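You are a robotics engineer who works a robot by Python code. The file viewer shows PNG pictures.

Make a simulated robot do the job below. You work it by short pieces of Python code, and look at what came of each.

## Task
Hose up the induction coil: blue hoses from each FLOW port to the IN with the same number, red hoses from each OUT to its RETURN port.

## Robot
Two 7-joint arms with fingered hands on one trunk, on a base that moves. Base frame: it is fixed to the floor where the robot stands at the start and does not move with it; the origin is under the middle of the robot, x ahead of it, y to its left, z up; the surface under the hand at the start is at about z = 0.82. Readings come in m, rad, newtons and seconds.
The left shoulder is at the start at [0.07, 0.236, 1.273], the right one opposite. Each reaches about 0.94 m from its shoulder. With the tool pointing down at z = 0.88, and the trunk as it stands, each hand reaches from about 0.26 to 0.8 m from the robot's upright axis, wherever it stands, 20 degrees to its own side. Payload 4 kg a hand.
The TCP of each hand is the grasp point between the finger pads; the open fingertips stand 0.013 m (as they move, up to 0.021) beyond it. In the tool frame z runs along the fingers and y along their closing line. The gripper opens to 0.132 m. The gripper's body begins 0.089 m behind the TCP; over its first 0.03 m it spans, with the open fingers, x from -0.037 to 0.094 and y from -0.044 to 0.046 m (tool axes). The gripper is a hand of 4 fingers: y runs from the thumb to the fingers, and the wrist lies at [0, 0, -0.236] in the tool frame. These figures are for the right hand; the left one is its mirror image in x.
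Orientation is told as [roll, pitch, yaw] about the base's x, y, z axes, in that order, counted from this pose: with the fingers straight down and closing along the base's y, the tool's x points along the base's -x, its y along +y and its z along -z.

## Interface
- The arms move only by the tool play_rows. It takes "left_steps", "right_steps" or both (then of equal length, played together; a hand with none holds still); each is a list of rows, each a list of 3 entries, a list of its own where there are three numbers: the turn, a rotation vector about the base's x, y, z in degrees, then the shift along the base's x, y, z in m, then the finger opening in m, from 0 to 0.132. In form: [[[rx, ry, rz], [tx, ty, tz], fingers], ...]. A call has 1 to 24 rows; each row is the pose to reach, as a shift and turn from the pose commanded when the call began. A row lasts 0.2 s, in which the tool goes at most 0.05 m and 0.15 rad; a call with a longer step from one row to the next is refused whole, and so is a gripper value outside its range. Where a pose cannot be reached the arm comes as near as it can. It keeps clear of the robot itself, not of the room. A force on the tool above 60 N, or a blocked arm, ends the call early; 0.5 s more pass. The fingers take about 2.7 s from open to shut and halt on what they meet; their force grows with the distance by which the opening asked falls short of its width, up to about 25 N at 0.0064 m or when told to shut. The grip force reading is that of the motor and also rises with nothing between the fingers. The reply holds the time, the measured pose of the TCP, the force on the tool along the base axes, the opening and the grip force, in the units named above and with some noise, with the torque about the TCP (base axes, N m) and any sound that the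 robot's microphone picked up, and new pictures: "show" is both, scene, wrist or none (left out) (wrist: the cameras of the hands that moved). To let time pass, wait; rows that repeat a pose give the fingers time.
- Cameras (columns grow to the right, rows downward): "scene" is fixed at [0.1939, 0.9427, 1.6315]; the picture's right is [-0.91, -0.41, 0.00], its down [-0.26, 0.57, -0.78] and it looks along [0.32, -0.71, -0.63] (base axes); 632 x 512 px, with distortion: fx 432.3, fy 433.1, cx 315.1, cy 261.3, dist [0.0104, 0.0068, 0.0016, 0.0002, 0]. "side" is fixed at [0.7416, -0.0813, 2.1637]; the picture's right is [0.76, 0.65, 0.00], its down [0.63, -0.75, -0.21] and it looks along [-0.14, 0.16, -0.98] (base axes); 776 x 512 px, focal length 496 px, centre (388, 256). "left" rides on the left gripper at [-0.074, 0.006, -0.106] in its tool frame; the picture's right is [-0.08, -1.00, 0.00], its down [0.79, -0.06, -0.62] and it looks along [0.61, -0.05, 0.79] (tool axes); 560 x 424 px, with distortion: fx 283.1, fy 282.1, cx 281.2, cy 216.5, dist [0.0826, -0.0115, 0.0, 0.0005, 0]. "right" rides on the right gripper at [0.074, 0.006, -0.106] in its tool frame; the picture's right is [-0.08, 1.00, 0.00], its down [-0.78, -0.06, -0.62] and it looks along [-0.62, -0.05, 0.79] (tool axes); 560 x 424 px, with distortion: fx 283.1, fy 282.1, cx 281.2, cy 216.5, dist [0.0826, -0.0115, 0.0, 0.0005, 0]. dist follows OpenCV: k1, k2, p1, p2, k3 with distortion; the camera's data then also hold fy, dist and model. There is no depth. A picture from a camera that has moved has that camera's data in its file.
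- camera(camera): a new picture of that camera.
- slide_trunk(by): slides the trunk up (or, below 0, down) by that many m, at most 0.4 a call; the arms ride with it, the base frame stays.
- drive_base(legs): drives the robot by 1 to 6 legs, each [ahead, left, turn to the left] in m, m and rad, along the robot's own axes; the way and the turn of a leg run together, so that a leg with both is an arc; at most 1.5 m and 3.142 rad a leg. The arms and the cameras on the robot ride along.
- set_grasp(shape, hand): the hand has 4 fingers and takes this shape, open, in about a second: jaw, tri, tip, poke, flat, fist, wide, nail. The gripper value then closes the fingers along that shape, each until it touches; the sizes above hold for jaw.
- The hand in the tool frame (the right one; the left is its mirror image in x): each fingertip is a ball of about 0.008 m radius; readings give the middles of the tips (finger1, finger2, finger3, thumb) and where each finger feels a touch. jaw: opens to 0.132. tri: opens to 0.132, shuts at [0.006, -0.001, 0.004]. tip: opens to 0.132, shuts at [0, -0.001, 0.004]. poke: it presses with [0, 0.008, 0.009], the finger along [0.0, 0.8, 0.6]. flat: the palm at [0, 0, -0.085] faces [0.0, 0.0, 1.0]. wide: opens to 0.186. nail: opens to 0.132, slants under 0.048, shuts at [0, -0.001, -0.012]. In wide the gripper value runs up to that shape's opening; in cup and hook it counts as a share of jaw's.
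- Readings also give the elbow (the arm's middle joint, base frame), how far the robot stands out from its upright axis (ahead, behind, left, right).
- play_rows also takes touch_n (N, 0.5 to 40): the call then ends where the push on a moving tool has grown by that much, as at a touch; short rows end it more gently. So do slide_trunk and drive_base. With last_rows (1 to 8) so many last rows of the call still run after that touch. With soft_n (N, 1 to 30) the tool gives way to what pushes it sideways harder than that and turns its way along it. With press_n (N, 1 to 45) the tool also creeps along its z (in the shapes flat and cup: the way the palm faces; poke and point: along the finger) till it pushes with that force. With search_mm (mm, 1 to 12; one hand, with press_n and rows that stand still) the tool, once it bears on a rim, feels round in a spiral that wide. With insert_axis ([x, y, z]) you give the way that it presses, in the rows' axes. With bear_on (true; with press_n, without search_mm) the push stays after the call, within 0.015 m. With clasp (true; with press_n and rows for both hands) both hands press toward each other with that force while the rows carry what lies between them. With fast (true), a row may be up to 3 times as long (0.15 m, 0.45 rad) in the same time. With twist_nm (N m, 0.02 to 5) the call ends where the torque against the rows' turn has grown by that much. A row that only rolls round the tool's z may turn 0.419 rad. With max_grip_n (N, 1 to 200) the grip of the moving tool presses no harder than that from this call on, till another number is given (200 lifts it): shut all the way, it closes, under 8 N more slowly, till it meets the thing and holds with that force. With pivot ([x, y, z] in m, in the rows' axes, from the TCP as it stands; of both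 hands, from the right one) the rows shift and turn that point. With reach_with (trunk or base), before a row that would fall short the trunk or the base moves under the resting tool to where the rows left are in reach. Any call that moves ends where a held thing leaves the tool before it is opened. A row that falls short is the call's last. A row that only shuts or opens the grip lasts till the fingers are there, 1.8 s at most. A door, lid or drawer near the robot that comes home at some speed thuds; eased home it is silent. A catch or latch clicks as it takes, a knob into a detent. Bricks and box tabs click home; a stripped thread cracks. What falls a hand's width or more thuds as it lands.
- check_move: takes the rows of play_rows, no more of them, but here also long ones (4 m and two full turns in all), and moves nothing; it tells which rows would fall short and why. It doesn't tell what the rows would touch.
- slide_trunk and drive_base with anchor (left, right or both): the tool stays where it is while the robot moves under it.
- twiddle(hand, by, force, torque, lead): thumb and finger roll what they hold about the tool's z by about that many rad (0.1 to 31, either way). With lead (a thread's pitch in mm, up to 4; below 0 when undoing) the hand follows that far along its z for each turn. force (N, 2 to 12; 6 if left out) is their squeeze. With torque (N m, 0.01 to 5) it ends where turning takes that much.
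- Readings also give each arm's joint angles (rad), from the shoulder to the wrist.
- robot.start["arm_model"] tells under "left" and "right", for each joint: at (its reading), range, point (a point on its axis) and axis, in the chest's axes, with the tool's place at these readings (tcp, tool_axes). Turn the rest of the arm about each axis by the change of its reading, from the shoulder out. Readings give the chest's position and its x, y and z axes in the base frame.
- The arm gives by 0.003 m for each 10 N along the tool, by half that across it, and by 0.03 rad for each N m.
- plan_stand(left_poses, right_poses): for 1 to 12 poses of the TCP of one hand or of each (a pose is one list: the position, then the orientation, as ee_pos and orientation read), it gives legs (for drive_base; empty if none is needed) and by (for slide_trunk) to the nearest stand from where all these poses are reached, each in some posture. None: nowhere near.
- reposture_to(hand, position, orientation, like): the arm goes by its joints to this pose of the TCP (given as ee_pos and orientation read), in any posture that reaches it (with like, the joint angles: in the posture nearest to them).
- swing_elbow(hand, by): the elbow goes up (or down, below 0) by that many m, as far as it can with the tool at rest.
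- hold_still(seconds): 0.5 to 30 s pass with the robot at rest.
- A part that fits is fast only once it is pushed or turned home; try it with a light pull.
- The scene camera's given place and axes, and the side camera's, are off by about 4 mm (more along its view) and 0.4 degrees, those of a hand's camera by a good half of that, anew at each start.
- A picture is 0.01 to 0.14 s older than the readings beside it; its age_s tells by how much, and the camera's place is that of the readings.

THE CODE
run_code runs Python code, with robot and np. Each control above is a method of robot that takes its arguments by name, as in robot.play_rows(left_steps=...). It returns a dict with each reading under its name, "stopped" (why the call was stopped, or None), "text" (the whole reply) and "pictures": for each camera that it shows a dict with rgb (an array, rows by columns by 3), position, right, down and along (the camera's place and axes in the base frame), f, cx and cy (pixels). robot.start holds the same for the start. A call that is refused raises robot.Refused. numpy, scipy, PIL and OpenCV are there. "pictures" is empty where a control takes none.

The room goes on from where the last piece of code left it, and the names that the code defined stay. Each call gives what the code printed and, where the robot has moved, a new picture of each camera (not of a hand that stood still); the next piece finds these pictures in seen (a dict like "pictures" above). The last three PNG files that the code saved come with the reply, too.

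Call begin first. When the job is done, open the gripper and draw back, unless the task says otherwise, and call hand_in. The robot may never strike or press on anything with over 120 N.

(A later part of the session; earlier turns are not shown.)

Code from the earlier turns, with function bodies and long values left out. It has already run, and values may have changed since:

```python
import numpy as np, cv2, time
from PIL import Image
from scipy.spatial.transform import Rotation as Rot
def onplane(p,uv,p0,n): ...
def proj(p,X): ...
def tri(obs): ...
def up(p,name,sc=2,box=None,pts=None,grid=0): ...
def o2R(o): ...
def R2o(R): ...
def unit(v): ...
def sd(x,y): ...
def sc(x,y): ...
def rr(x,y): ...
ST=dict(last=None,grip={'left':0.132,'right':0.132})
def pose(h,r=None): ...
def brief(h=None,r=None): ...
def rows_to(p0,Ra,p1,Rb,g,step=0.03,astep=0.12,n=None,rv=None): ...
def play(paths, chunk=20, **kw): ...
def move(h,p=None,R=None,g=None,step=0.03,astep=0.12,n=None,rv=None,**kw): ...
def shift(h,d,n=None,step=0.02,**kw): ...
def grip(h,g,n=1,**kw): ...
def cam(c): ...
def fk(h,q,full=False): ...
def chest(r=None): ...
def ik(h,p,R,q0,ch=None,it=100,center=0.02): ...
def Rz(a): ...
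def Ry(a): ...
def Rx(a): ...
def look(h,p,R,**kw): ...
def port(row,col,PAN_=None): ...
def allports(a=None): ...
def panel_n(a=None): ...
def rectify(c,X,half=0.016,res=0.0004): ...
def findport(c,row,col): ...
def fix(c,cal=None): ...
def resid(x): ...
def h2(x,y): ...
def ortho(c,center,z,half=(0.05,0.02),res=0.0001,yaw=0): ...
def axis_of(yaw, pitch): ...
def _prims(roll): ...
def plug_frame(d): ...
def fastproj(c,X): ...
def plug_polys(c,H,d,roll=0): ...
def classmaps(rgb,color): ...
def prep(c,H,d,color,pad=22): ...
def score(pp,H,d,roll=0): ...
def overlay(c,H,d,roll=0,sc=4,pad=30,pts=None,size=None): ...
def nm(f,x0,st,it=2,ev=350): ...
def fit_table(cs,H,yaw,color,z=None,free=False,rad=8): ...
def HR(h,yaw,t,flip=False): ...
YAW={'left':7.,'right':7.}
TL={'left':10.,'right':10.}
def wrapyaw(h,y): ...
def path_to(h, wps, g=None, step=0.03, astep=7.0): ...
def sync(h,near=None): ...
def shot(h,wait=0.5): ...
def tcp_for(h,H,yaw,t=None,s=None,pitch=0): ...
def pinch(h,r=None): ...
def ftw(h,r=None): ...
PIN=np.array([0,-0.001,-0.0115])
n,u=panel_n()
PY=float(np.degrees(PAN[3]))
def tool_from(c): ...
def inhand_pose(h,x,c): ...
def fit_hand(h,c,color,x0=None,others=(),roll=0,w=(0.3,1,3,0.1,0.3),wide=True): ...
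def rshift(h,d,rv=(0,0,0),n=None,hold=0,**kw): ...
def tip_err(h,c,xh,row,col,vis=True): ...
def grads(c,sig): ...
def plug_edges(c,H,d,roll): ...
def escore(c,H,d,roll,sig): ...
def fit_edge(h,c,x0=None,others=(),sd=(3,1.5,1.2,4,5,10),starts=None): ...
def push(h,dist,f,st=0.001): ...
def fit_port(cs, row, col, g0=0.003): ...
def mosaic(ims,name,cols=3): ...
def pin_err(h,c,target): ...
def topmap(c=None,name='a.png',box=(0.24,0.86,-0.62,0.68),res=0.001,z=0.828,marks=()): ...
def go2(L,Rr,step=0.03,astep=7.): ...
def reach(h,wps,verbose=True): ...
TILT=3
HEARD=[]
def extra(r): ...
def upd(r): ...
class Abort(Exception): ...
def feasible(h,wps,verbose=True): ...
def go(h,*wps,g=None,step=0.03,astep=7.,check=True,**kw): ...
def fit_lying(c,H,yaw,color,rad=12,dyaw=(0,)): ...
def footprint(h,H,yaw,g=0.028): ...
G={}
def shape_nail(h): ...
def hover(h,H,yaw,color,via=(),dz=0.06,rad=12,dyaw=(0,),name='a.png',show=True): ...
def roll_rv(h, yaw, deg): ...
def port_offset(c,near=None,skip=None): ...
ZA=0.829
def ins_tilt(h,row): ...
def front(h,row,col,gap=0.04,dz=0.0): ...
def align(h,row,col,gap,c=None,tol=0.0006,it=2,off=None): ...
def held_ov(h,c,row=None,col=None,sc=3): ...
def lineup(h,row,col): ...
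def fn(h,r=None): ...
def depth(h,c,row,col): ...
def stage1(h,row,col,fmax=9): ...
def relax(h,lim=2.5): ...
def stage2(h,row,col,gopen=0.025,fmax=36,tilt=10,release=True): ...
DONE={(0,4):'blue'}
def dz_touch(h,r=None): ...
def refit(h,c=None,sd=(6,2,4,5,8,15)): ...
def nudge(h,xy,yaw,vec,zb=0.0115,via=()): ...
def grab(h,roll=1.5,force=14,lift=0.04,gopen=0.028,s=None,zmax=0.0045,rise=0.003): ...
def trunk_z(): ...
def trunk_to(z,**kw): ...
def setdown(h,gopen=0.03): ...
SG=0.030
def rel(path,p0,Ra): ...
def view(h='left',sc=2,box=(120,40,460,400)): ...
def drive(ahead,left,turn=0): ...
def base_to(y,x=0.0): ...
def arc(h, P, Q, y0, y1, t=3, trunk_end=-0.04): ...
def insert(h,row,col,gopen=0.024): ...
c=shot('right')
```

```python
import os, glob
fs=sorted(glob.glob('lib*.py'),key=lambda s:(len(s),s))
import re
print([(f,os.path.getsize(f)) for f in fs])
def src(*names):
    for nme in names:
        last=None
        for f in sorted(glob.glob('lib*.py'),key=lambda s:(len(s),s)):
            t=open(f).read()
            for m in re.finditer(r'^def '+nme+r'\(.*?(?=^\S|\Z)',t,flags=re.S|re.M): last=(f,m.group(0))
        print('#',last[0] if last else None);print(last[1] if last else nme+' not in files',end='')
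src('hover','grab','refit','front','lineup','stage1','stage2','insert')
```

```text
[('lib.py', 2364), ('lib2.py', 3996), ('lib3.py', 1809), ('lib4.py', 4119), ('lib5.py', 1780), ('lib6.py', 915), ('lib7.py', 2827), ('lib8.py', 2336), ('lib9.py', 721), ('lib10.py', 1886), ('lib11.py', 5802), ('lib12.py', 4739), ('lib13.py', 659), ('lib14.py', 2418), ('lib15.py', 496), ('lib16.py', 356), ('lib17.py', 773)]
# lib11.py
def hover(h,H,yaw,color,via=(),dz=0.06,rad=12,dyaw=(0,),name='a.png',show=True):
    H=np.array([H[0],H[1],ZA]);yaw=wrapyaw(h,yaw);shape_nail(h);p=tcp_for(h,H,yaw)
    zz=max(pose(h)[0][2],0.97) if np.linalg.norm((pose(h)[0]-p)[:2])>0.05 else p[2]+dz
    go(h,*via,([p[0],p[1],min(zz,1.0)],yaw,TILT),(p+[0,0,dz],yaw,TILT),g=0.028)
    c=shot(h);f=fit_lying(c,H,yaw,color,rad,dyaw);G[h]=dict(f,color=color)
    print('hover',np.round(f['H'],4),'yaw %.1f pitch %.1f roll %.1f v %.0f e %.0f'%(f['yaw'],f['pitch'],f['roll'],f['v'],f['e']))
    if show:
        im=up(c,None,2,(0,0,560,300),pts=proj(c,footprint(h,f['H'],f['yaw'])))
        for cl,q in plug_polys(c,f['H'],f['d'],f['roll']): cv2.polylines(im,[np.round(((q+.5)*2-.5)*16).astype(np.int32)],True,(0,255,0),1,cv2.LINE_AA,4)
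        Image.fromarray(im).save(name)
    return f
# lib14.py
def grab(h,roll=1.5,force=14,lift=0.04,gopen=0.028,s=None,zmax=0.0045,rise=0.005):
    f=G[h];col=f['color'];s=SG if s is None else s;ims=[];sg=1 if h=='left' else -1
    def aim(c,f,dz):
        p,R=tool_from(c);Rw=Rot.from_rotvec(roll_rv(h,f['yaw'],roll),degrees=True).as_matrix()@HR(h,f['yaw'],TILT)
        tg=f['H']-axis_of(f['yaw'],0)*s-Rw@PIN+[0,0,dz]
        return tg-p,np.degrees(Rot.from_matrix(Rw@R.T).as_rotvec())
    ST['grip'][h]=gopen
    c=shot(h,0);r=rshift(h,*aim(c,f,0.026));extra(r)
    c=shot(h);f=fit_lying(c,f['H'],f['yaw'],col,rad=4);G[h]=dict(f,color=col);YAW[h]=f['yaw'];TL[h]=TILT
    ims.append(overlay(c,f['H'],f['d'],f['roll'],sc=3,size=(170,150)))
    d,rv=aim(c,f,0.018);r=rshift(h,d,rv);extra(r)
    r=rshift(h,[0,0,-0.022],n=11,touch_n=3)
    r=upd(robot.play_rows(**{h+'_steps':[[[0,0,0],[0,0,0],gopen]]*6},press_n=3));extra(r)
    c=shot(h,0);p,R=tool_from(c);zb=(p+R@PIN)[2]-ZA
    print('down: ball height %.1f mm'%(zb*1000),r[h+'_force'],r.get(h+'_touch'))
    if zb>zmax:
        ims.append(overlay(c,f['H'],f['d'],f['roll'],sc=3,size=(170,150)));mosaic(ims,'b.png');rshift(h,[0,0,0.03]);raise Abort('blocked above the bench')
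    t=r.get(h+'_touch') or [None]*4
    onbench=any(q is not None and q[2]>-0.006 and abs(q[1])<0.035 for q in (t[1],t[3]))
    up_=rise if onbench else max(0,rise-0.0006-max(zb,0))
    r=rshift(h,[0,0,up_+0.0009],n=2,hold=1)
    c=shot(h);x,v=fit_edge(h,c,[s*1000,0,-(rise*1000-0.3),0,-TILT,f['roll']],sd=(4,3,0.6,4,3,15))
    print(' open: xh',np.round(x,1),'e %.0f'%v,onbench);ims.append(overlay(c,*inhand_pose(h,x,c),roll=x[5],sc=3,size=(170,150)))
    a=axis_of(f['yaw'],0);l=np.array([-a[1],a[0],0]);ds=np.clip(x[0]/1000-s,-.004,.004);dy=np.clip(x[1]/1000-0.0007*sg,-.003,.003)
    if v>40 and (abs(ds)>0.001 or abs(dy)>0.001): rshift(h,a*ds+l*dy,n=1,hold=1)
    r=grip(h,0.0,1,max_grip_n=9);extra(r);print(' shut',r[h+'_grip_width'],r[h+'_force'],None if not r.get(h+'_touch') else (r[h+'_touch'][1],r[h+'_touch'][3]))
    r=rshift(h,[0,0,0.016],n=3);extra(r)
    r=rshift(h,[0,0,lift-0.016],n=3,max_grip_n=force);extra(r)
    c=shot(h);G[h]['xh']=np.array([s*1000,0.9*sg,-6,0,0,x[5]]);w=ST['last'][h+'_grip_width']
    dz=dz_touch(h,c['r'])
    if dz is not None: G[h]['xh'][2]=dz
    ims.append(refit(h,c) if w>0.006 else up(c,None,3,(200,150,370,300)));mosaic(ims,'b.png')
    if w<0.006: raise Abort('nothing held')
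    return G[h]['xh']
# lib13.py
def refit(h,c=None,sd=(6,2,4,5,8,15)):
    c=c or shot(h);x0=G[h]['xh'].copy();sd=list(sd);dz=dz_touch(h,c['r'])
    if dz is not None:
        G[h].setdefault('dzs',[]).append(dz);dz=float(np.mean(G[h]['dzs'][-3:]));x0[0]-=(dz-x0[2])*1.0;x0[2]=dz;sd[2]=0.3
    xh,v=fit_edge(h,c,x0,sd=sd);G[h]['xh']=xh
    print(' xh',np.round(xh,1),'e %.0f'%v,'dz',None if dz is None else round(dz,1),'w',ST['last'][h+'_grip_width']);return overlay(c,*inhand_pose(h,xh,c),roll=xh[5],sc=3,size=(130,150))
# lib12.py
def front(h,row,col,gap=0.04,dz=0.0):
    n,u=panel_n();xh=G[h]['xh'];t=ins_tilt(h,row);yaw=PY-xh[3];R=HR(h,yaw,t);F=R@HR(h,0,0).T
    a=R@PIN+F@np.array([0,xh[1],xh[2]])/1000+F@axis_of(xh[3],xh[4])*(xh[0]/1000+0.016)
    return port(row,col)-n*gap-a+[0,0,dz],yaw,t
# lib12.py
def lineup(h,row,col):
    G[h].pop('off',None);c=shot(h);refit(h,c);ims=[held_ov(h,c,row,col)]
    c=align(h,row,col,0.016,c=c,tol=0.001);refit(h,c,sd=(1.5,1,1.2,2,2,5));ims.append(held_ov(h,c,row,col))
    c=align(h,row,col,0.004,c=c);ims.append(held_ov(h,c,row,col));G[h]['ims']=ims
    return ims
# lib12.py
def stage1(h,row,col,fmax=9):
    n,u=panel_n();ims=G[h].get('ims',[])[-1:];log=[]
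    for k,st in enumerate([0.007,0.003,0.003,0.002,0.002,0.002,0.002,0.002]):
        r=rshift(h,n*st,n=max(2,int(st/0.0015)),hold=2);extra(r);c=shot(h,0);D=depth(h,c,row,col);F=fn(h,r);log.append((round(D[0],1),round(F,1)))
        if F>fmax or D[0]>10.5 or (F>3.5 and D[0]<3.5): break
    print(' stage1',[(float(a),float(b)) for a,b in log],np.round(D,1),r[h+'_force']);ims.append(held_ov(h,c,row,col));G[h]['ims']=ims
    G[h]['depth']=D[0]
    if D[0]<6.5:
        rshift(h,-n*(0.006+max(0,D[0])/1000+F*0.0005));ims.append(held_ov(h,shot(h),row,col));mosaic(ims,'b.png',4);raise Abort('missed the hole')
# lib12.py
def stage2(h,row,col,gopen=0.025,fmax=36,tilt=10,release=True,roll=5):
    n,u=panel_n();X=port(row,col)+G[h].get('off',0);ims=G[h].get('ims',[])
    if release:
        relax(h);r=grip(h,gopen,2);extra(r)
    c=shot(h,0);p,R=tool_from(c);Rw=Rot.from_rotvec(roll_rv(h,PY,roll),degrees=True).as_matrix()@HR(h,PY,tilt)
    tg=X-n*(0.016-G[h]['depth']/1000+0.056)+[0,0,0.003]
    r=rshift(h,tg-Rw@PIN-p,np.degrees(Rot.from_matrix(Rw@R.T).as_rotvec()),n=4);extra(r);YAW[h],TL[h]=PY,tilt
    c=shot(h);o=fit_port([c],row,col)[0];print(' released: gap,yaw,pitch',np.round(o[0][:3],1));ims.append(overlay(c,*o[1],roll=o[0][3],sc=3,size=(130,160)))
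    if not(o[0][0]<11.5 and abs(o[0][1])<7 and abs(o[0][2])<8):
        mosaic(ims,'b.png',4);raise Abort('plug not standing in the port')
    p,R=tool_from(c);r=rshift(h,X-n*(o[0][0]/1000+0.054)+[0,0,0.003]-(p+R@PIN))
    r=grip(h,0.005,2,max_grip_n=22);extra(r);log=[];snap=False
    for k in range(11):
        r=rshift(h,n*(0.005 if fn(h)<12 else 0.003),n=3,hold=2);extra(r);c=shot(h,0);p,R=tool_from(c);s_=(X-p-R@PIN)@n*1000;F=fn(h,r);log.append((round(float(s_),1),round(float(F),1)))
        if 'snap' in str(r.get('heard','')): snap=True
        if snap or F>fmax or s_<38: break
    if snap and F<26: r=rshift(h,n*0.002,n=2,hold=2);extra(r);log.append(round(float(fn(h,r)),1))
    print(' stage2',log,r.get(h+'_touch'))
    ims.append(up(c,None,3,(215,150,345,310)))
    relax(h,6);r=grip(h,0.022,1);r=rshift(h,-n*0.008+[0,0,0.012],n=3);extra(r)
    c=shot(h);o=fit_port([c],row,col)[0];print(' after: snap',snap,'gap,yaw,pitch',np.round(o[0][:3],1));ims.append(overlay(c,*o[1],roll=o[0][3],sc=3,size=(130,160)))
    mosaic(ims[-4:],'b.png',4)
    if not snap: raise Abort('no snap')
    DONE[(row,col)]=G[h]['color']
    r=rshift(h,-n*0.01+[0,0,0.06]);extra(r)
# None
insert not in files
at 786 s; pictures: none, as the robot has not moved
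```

```python
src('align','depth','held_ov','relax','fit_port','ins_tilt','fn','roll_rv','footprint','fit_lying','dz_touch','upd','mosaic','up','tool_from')
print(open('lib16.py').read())
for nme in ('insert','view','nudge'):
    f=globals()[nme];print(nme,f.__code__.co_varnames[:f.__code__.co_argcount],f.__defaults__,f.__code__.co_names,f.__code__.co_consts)
topmap(None,'a.png',box=(0.24,0.86,-0.68,0.68),res=0.0009)
c=cam('scene');Image.fromarray(cv2.resize(c['rgb'],None,fx=2,fy=2,interpolation=cv2.INTER_CUBIC)).save('b.png')
```

```text
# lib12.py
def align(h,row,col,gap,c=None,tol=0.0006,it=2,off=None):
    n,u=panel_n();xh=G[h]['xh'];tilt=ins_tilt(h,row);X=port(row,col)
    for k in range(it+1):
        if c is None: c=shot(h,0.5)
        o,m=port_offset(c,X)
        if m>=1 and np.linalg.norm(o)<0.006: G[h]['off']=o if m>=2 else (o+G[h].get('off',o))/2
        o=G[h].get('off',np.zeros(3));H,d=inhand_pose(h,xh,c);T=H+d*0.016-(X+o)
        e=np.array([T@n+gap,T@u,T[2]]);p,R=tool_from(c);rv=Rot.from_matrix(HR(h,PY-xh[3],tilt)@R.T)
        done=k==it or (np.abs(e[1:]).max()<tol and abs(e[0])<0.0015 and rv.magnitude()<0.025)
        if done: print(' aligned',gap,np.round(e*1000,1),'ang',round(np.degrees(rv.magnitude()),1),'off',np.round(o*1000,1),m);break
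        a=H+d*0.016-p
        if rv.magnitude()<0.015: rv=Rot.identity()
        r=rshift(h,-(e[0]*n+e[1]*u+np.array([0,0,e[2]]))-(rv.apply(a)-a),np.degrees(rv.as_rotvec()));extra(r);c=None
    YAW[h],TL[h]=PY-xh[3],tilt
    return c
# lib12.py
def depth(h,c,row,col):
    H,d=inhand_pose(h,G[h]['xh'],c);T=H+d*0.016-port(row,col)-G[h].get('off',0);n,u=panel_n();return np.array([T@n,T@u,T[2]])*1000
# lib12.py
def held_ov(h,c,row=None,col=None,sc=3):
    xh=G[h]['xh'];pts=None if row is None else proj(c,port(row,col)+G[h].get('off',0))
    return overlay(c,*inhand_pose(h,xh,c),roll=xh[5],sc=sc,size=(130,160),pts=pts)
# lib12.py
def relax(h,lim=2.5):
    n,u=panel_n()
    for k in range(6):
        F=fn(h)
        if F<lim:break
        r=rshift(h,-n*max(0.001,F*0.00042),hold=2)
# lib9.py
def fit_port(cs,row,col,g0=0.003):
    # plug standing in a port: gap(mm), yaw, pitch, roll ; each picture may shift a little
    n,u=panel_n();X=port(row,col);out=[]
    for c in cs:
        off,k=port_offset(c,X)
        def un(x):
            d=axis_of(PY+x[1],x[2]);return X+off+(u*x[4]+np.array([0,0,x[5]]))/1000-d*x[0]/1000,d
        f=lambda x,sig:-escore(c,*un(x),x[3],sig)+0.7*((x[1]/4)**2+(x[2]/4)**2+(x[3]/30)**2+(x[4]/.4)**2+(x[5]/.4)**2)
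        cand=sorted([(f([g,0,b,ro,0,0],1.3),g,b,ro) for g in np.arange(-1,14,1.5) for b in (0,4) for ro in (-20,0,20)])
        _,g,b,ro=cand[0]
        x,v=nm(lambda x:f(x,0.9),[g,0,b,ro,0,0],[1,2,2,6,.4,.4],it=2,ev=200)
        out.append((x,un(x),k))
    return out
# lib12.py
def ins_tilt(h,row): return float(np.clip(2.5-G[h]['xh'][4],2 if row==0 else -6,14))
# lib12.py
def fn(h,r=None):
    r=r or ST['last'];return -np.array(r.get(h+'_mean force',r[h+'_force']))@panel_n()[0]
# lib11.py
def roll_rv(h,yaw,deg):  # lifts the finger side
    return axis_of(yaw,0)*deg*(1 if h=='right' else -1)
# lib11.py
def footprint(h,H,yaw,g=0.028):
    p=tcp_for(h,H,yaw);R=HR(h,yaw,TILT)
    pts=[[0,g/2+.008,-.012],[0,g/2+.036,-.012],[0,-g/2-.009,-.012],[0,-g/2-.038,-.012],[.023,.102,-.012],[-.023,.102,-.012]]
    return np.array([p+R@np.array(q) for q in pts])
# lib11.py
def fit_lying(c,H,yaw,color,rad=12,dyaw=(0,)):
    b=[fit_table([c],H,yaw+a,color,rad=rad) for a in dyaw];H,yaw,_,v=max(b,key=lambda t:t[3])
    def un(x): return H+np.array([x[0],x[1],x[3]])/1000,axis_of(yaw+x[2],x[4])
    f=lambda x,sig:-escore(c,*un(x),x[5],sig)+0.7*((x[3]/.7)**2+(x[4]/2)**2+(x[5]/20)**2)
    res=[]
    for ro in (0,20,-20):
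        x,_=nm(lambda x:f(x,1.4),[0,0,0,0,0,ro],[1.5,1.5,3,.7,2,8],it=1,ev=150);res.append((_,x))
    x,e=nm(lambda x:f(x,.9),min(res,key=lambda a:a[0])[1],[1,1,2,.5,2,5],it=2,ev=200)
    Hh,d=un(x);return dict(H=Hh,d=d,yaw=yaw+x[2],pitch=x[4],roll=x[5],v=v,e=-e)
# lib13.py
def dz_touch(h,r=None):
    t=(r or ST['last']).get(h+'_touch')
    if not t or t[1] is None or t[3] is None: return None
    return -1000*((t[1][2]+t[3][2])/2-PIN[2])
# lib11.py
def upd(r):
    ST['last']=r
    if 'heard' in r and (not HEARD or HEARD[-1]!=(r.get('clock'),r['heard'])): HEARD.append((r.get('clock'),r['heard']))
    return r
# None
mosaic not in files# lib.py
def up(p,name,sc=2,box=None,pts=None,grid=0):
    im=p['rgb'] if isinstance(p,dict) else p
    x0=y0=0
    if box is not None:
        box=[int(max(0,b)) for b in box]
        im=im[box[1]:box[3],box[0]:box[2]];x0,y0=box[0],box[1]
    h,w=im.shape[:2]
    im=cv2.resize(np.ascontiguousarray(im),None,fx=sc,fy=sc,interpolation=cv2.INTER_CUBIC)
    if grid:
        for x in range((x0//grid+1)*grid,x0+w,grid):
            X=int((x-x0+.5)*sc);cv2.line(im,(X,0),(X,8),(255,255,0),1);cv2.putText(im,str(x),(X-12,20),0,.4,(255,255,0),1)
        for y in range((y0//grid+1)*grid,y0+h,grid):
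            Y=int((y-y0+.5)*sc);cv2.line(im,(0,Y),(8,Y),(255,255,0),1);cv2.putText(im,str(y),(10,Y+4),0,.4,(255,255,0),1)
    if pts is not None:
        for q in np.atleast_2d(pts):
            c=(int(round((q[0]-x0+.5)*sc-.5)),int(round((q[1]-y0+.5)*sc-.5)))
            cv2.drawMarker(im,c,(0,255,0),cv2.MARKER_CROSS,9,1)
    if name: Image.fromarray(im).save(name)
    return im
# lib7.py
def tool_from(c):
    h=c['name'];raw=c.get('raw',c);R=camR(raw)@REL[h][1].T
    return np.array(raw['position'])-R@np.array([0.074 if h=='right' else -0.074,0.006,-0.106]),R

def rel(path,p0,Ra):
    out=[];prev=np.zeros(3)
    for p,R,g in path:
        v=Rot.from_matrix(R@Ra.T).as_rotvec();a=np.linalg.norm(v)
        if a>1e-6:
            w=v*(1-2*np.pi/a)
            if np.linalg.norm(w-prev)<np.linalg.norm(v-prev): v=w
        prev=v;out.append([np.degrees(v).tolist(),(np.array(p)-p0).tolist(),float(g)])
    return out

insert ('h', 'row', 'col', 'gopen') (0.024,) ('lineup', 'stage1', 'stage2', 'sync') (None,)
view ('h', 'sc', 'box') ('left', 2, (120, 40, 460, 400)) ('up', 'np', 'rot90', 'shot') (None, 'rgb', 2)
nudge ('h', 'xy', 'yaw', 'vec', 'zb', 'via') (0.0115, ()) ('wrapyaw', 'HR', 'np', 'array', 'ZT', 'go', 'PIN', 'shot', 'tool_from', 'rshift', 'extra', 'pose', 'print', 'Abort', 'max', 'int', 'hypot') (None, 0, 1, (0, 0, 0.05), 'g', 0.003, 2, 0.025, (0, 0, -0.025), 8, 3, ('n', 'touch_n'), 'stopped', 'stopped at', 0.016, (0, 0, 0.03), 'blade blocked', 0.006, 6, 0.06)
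at 786 s; pictures: a.png, b.png
```

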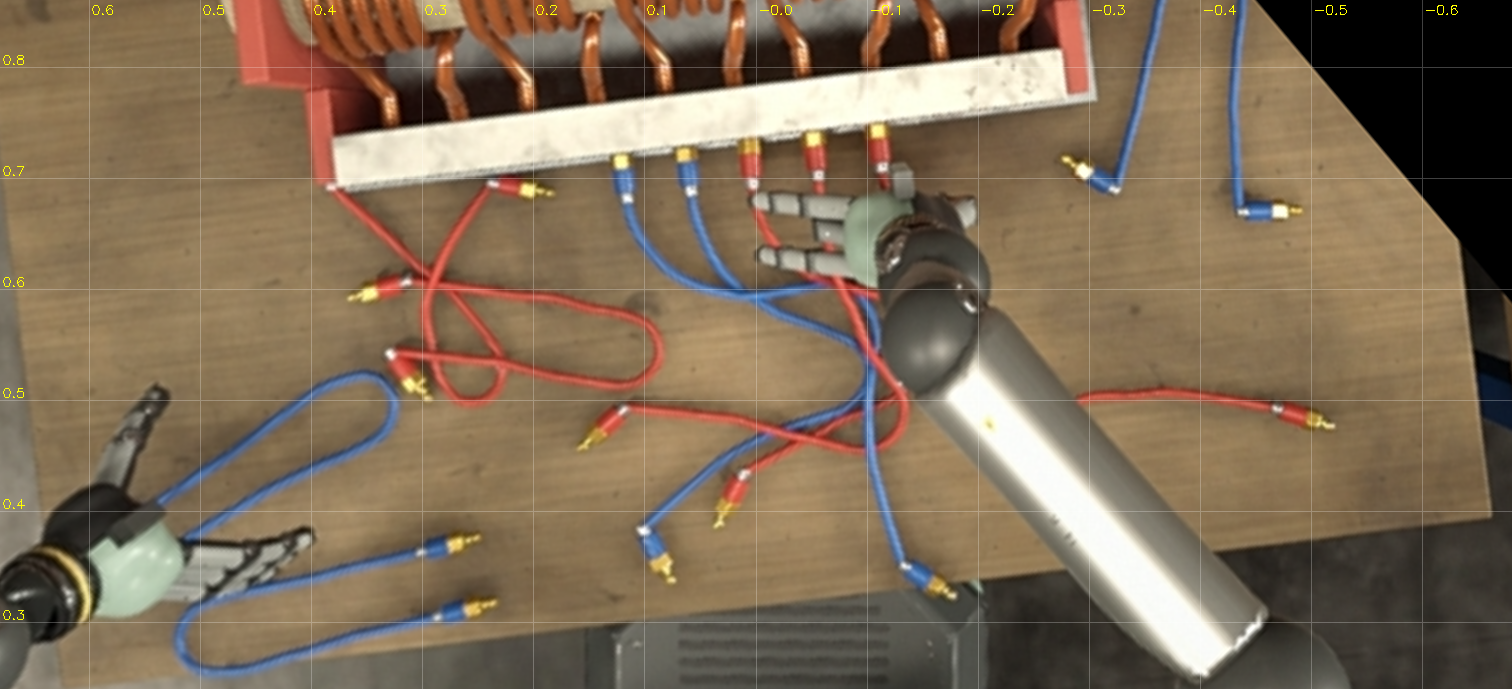

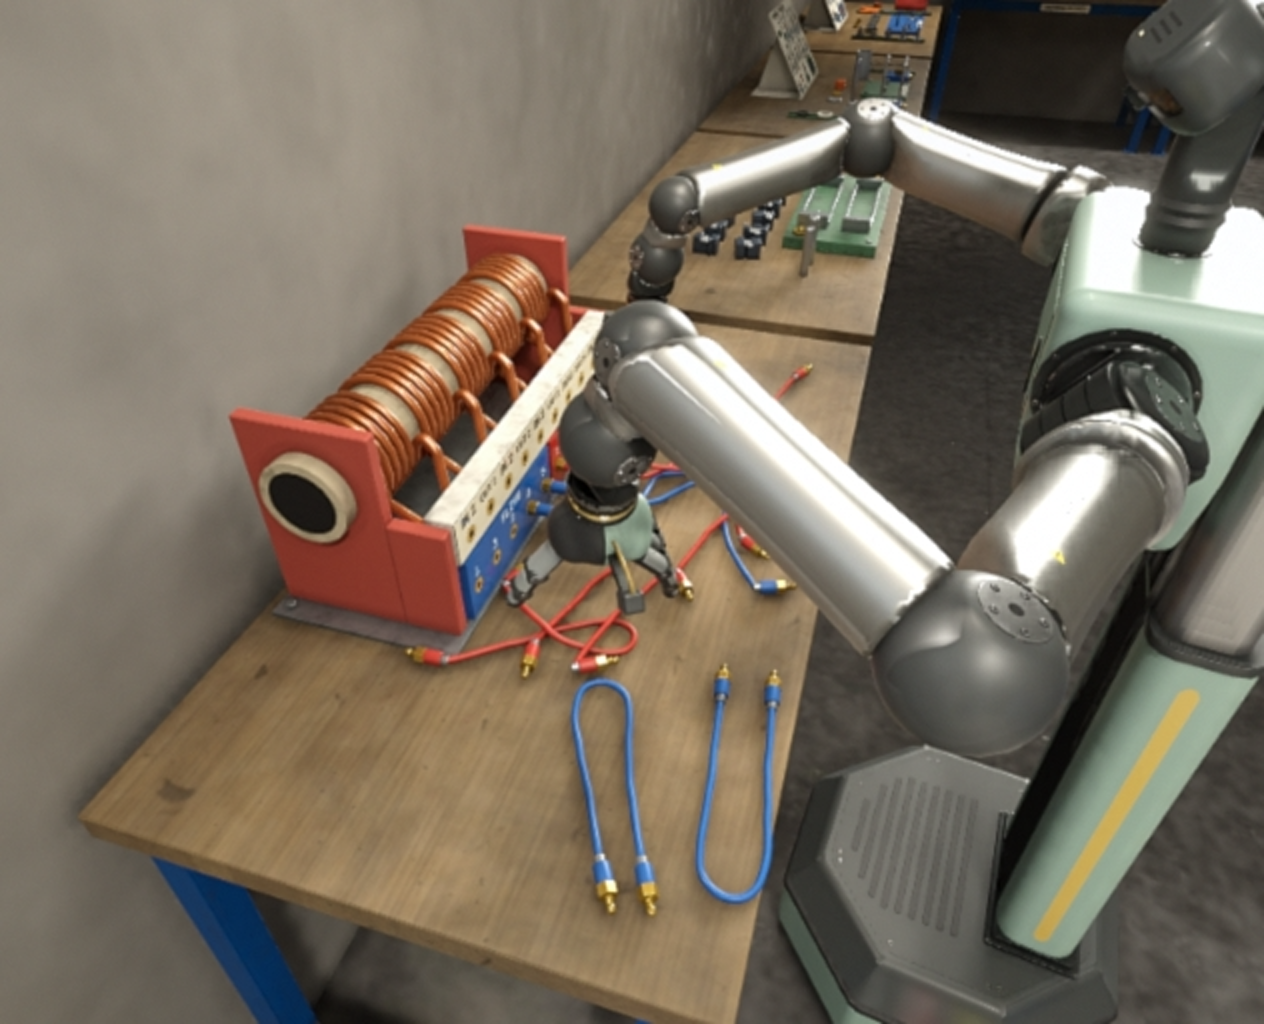

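```python
sync('right');sync('left');DONE[(0,7)]='red';print(DONE,YAW,TL);brief()
go('left',([0.50,0.28,1.03],0,10))
c=shot('left');topmap(c,'a.png',box=(0.44,0.74,0.05,0.45),res=0.0004)
Image.fromarray(up(c,None,2)).save('b.png')
```

```text
{(0, 4): 'blue', (0, 5): 'red', (0, 6): 'red', (0, 3): 'blue', (0, 7): 'red'} {'left': np.float64(-50.22505940286853), 'right': np.float64(6.130648407899808)} {'left': np.float64(19.881635491039553), 'right': np.float64(10.313240312354814)}
left p [0.4807, 0.3853, 1.0505] o [ -0.1  19.9 129.8] F [-0.1, 0.4, -0.2] T [0.02, 0.02, 0.0] w 0.1319 gf 0.0 q [ 2.18  1.39 -1.87  1.96 -1.47  0.31 -0.26]
right p [0.6777, -0.1149, 0.9261] o [  5.6 -10.3   6.1] F [-0.2, -0.5, 0.0] T [-0.02, -0.02, 0.04] w 0.0203 gf 0.0 q [ 1.79  0.34 -1.98  1.27 -1.11  0.23  0.86]
at 788 s; pictures: scene, left, side, a.png, b.png
```

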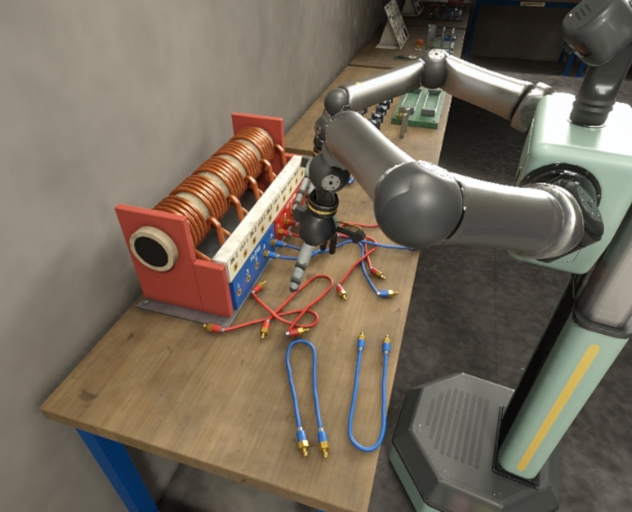

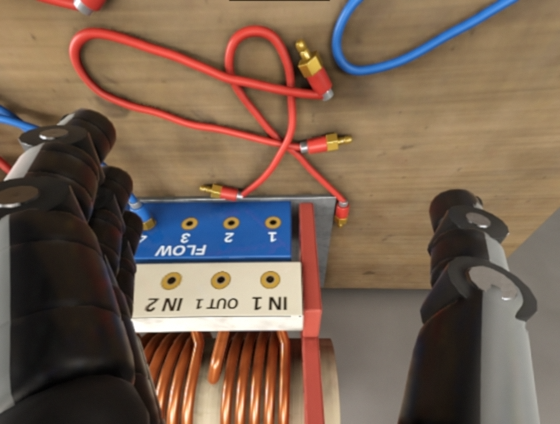

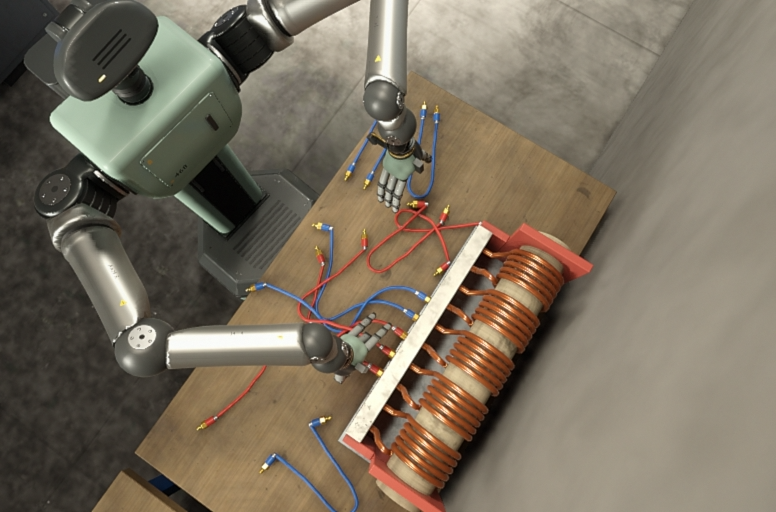

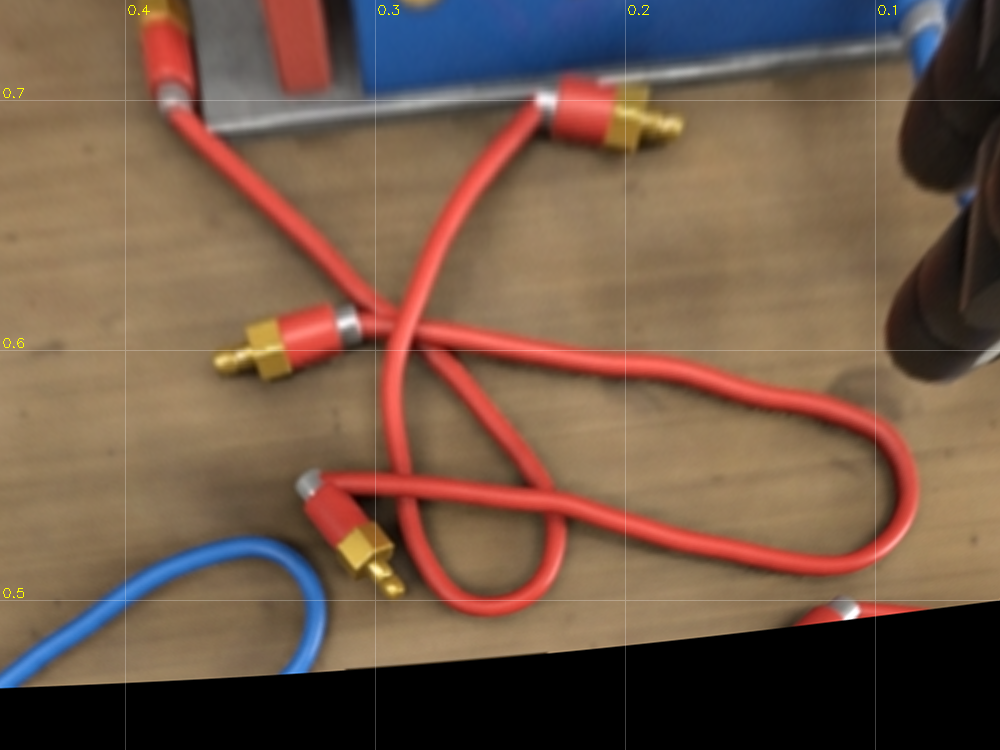

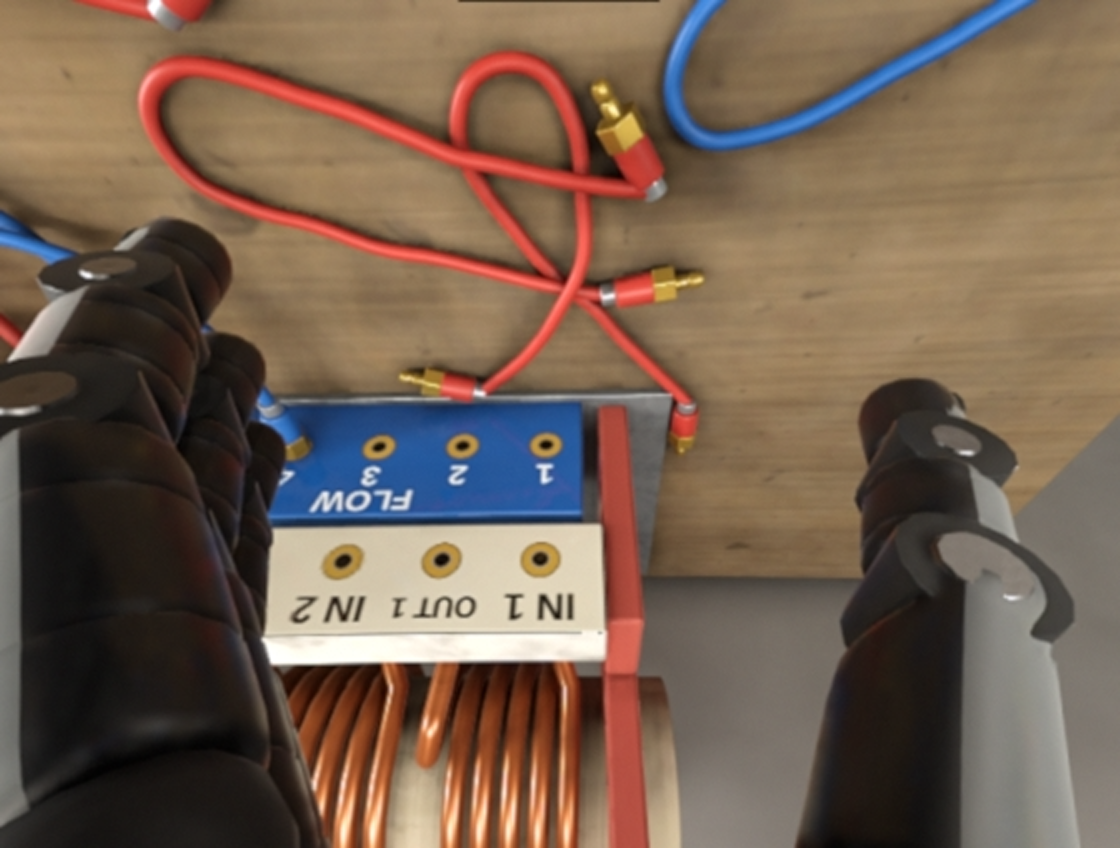

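```python
code='''
LO={'left':-255,'right':-95}
def wrapyaw(h,y): return (y-LO[h])%360+LO[h]
def snapped(t0): return any(t is not None and t>t0 and 'snap' in str(s) for t,s in HEARD)
def stage2(h,row,col,gopen=0.025,fmax=36,tilt=10,release=True,roll=5):
    n,u=panel_n();X=port(row,col)+G[h].get('off',0);ims=G[h].get('ims',[]);t0=ST['last']['clock']
    if release:
        relax(h);r=grip(h,gopen,2);extra(r)
    c=shot(h,0);p,R=tool_from(c);Rw=Rot.from_rotvec(roll_rv(h,PY,roll),degrees=True).as_matrix()@HR(h,PY,tilt)
    tg=X-n*(0.016-G[h]['depth']/1000+0.056)+[0,0,0.003]
    r=rshift(h,tg-Rw@PIN-p,np.degrees(Rot.from_matrix(Rw@R.T).as_rotvec()),n=4);extra(r);YAW[h],TL[h]=PY,tilt
    c=shot(h);o=fit_port([c],row,col)[0];print(' released: gap,yaw,pitch',np.round(o[0][:3],1));ims.append(overlay(c,*o[1],roll=o[0][3],sc=3,size=(130,160)))
    if not(o[0][0]<11.5 and abs(o[0][1])<7 and abs(o[0][2])<8):
        mosaic(ims,'b.png',4);raise Abort('plug not standing in the port')
    p,R=tool_from(c);r=rshift(h,X-n*(o[0][0]/1000+0.054)+[0,0,0.003]-(p+R@PIN))
    r=grip(h,0.005,2,max_grip_n=22);extra(r);log=[]
    for k in range(11):
        r=rshift(h,n*(0.005 if fn(h)<12 else 0.003),n=3,hold=2);extra(r);c=shot(h,0);p,R=tool_from(c);s_=(X-p-R@PIN)@n*1000;F=fn(h,r);log.append((round(float(s_),1),round(float(F),1)))
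        if snapped(t0) or F>fmax or s_<38: break
    if not snapped(t0): r=upd(robot.hold_still(seconds=1.0));extra(r)
    elif F<26: r=rshift(h,n*0.002,n=2,hold=2);extra(r);log.append(round(float(fn(h,r)),1))
    print(' stage2',log,r.get(h+'_touch'))
    ims.append(up(c,None,3,(215,150,345,310)))
    relax(h,6);r=grip(h,0.022,1);r=rshift(h,-n*0.008+[0,0,0.012],n=3);extra(r)
    c=shot(h);o=fit_port([c],row,col)[0];print(' after: snap',snapped(t0),'gap,yaw,pitch',np.round(o[0][:3],1));ims.append(overlay(c,*o[1],roll=o[0][3],sc=3,size=(130,160)))
    mosaic(ims[-4:],'b.png',4)
    if not snapped(t0): raise Abort('no snap')
    DONE[(row,col)]=G[h]['color']
    r=rshift(h,-n*0.01+[0,0,0.06]);extra(r)
'''
open('lib18.py','w').write(code);exec(code)
print(HEARD[-3:],ST['last']['clock'],trunk_z())
go('left',([0.46,0.42,1.05],-20,10))
go('right',([0.64,-0.13,1.0],7,10))
p=tcp_for('right',np.array([0.478,-0.505,ZA]),-110)
print(feasible('right',[([p[0],p[1],1.0],-110,25),(p,-110,25)]))
```

```text
[(503.7, 'snap'), (652.4, 'snap'), (781.5, 'snap')] 788.4 -0.041999999999999815
True
at 791 s; pictures: scene, right, left, side
```

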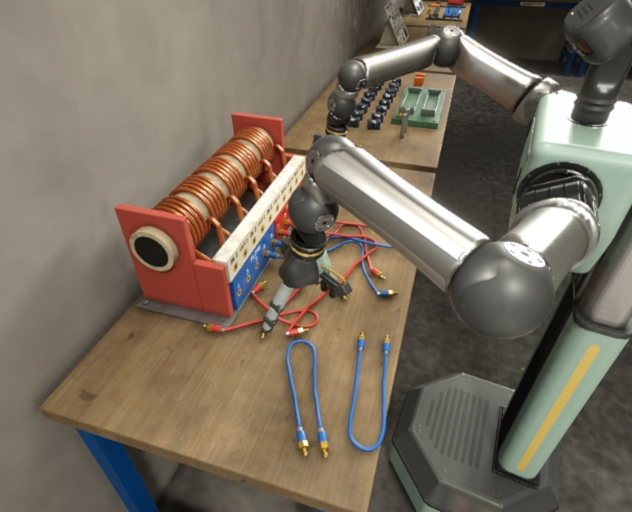

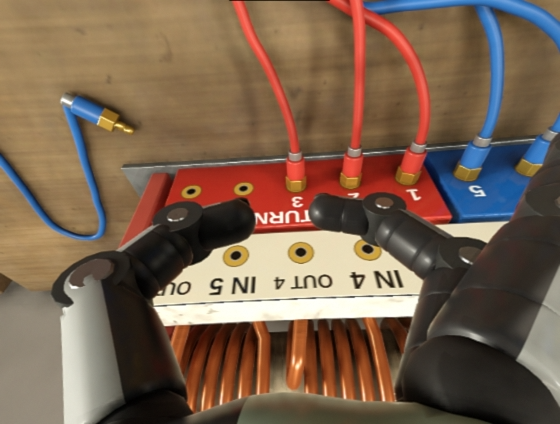

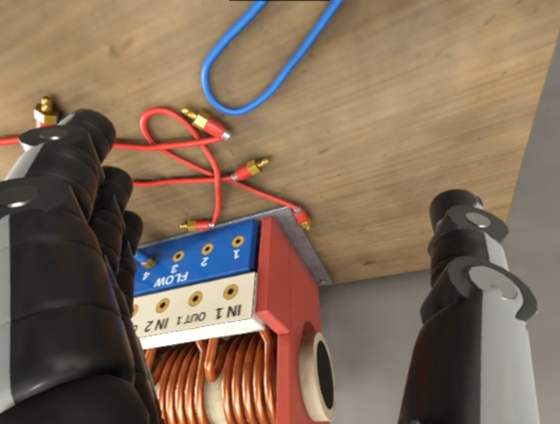

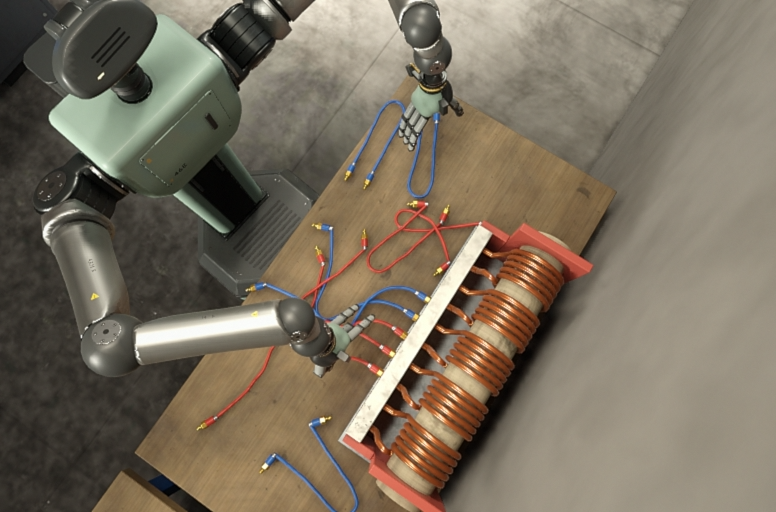

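```python
LO['right']=-125
f=hover('right',(0.480,-0.505),-110,'red')
brief('right')
```

```text
hover [ 0.4785 -0.5063  0.8295] yaw -107.9 pitch 2.7 roll -11.0 v 1308 e 60
right p [0.4911, -0.4771, 0.8764] o [  -0.2   -3.  -110.2] F [0.3, -0.3, 0.3] T [0.0, -0.03, -0.01] w 0.0263 gf 0.1 q [ 2.    1.11 -2.31  1.66 -1.24  0.12  2.43]
at 798 s; pictures: scene, right, side, a.png
```

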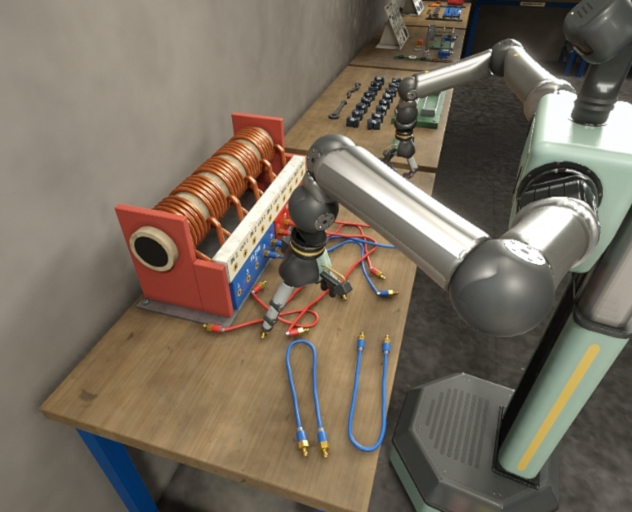

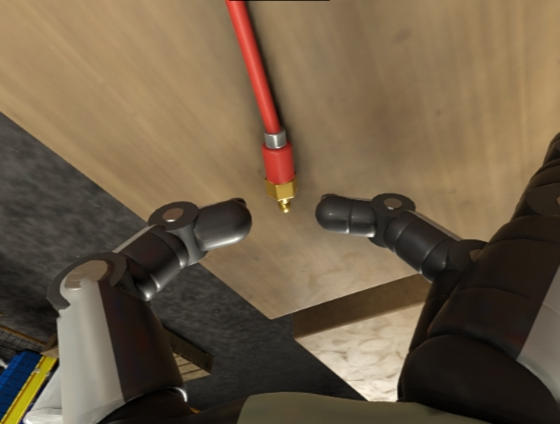

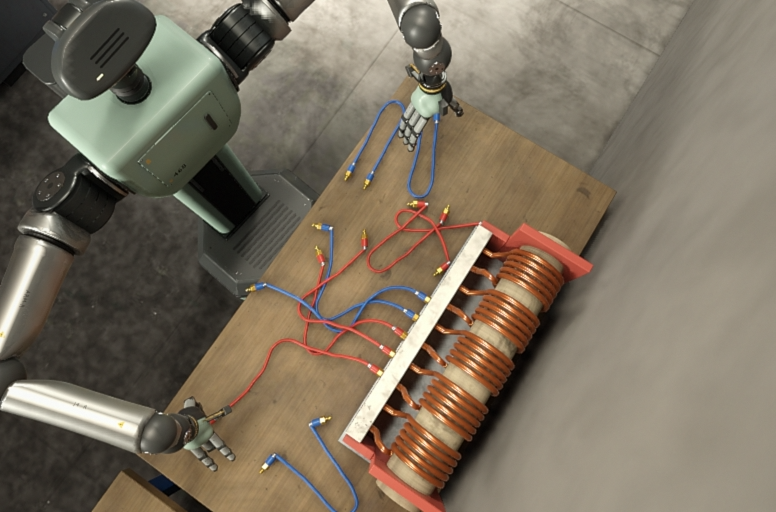

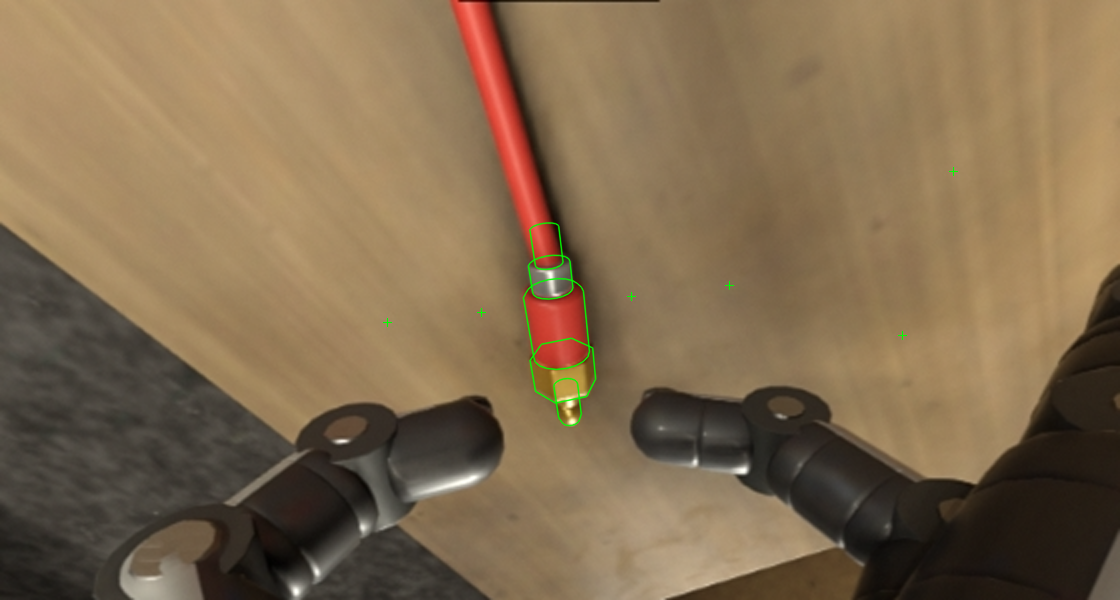

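```python
print(TILT,SG);grab('right');brief('right')
```

```text
3 0.03
down: ball height -1.6 mm [0.7, 0.5, 3.9] [None, None, None, [0.001, -0.0236, -0.0033]]
 open: xh [ 28.3   0.7  -4.3  -0.6  -1.3 -13.9] e 95 True
 shut 0.0151 [-0.1, -0.3, 1.2] ([0.0017, 0.0078, -0.0075], [-0.0006, -0.01, -0.0089])
 xh [26.4  0.1 -6.  -0.5  0.9  0.1] e 107 dz -5.9 w 0.0108
right p [0.4911, -0.4776, 0.8617] o [   1.8   -3.3 -107.7] F [0.1, 0.7, -0.1] T [0.0, 0.03, 0.01] w 0.0108 gf 14.2 q [ 1.82  1.17 -2.1   1.67 -1.28  0.01  2.36]
at 811 s; pictures: scene, right, side, b.png
```

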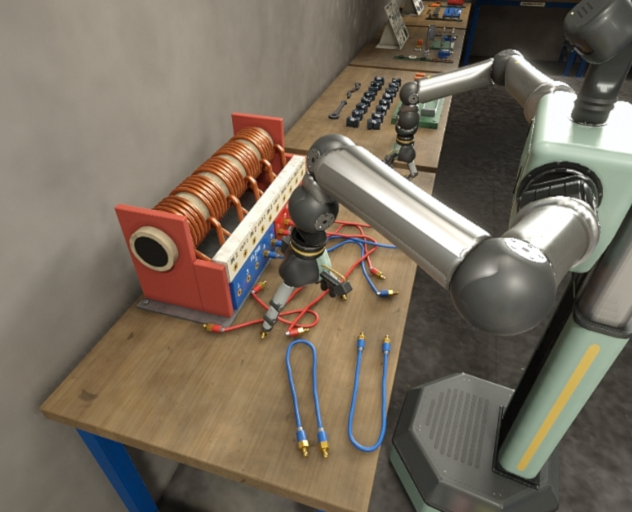

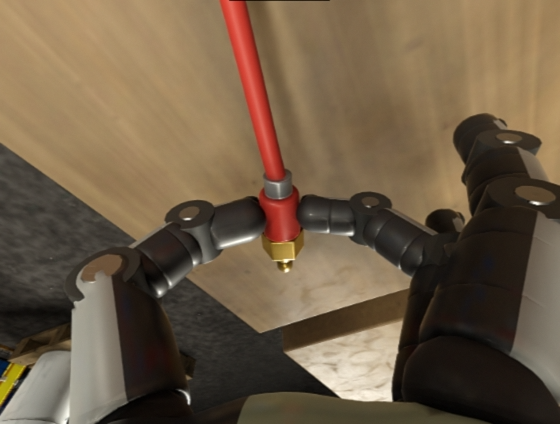

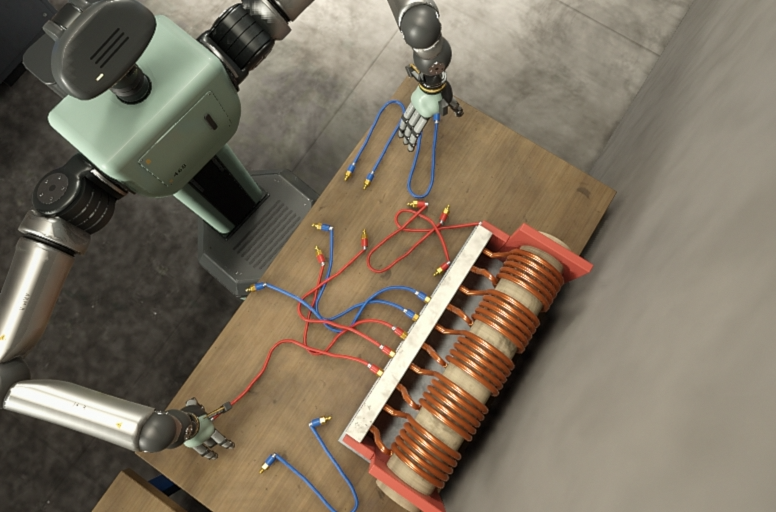

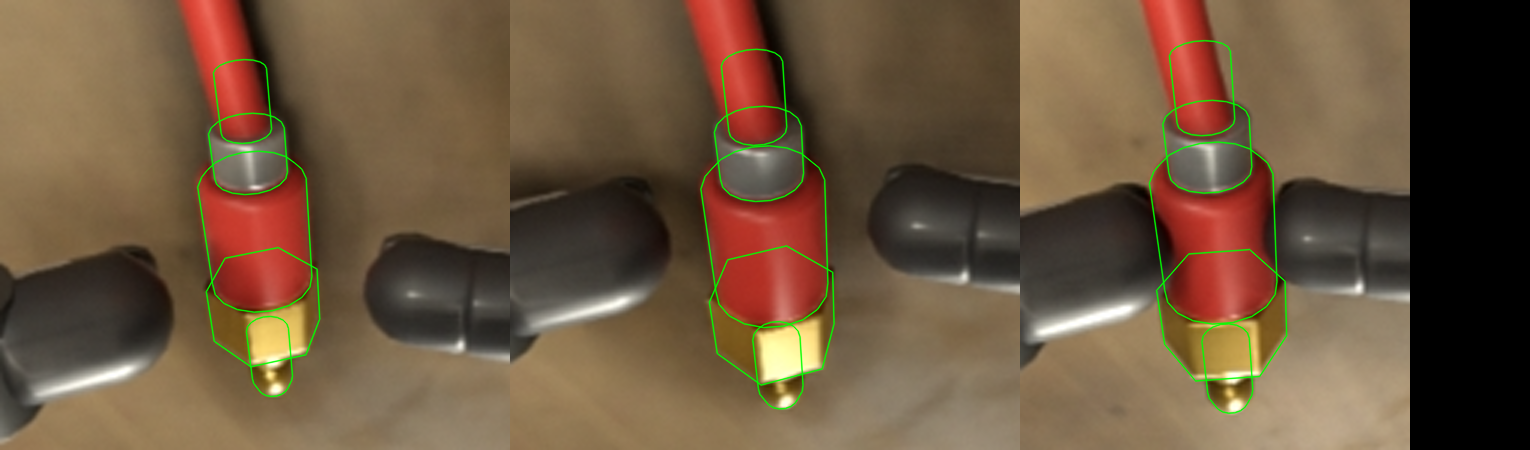

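```python
h='right'
go(h,([0.52,-0.40,1.0],-95,3),([0.54,-0.22,1.10],-45,3),([0.56,-0.04,1.10],5,3),step=0.02,astep=5)
refit(h)
go(h,front(h,1,5,0.03,0.02),step=0.015)
c=shot(h);Image.fromarray(refit(h,c)).save('b.png');brief(h)
topmap(None,'a.png',box=(0.24,0.86,-0.68,0.68),res=0.0009);
```

```text
xh [25.9 -0.2 -6.  -0.5  0.9 -0.3] e 124 dz -5.8 w 0.0104
 xh [25.9 -0.1 -5.9 -0.3  1.1 -1. ] e 102 dz -5.9 w 0.0105
right p [0.6605, -0.0028, 0.969] o [ 0.2 -2.   7.2] F [0.4, 0.0, -0.9] T [-0.02, -0.01, 0.0] w 0.0105 gf 14.5 q [ 1.93 -0.13 -2.27  0.93 -1.12  0.7   0.99]
at 823 s; pictures: scene, right, side, b.png, a.png
```

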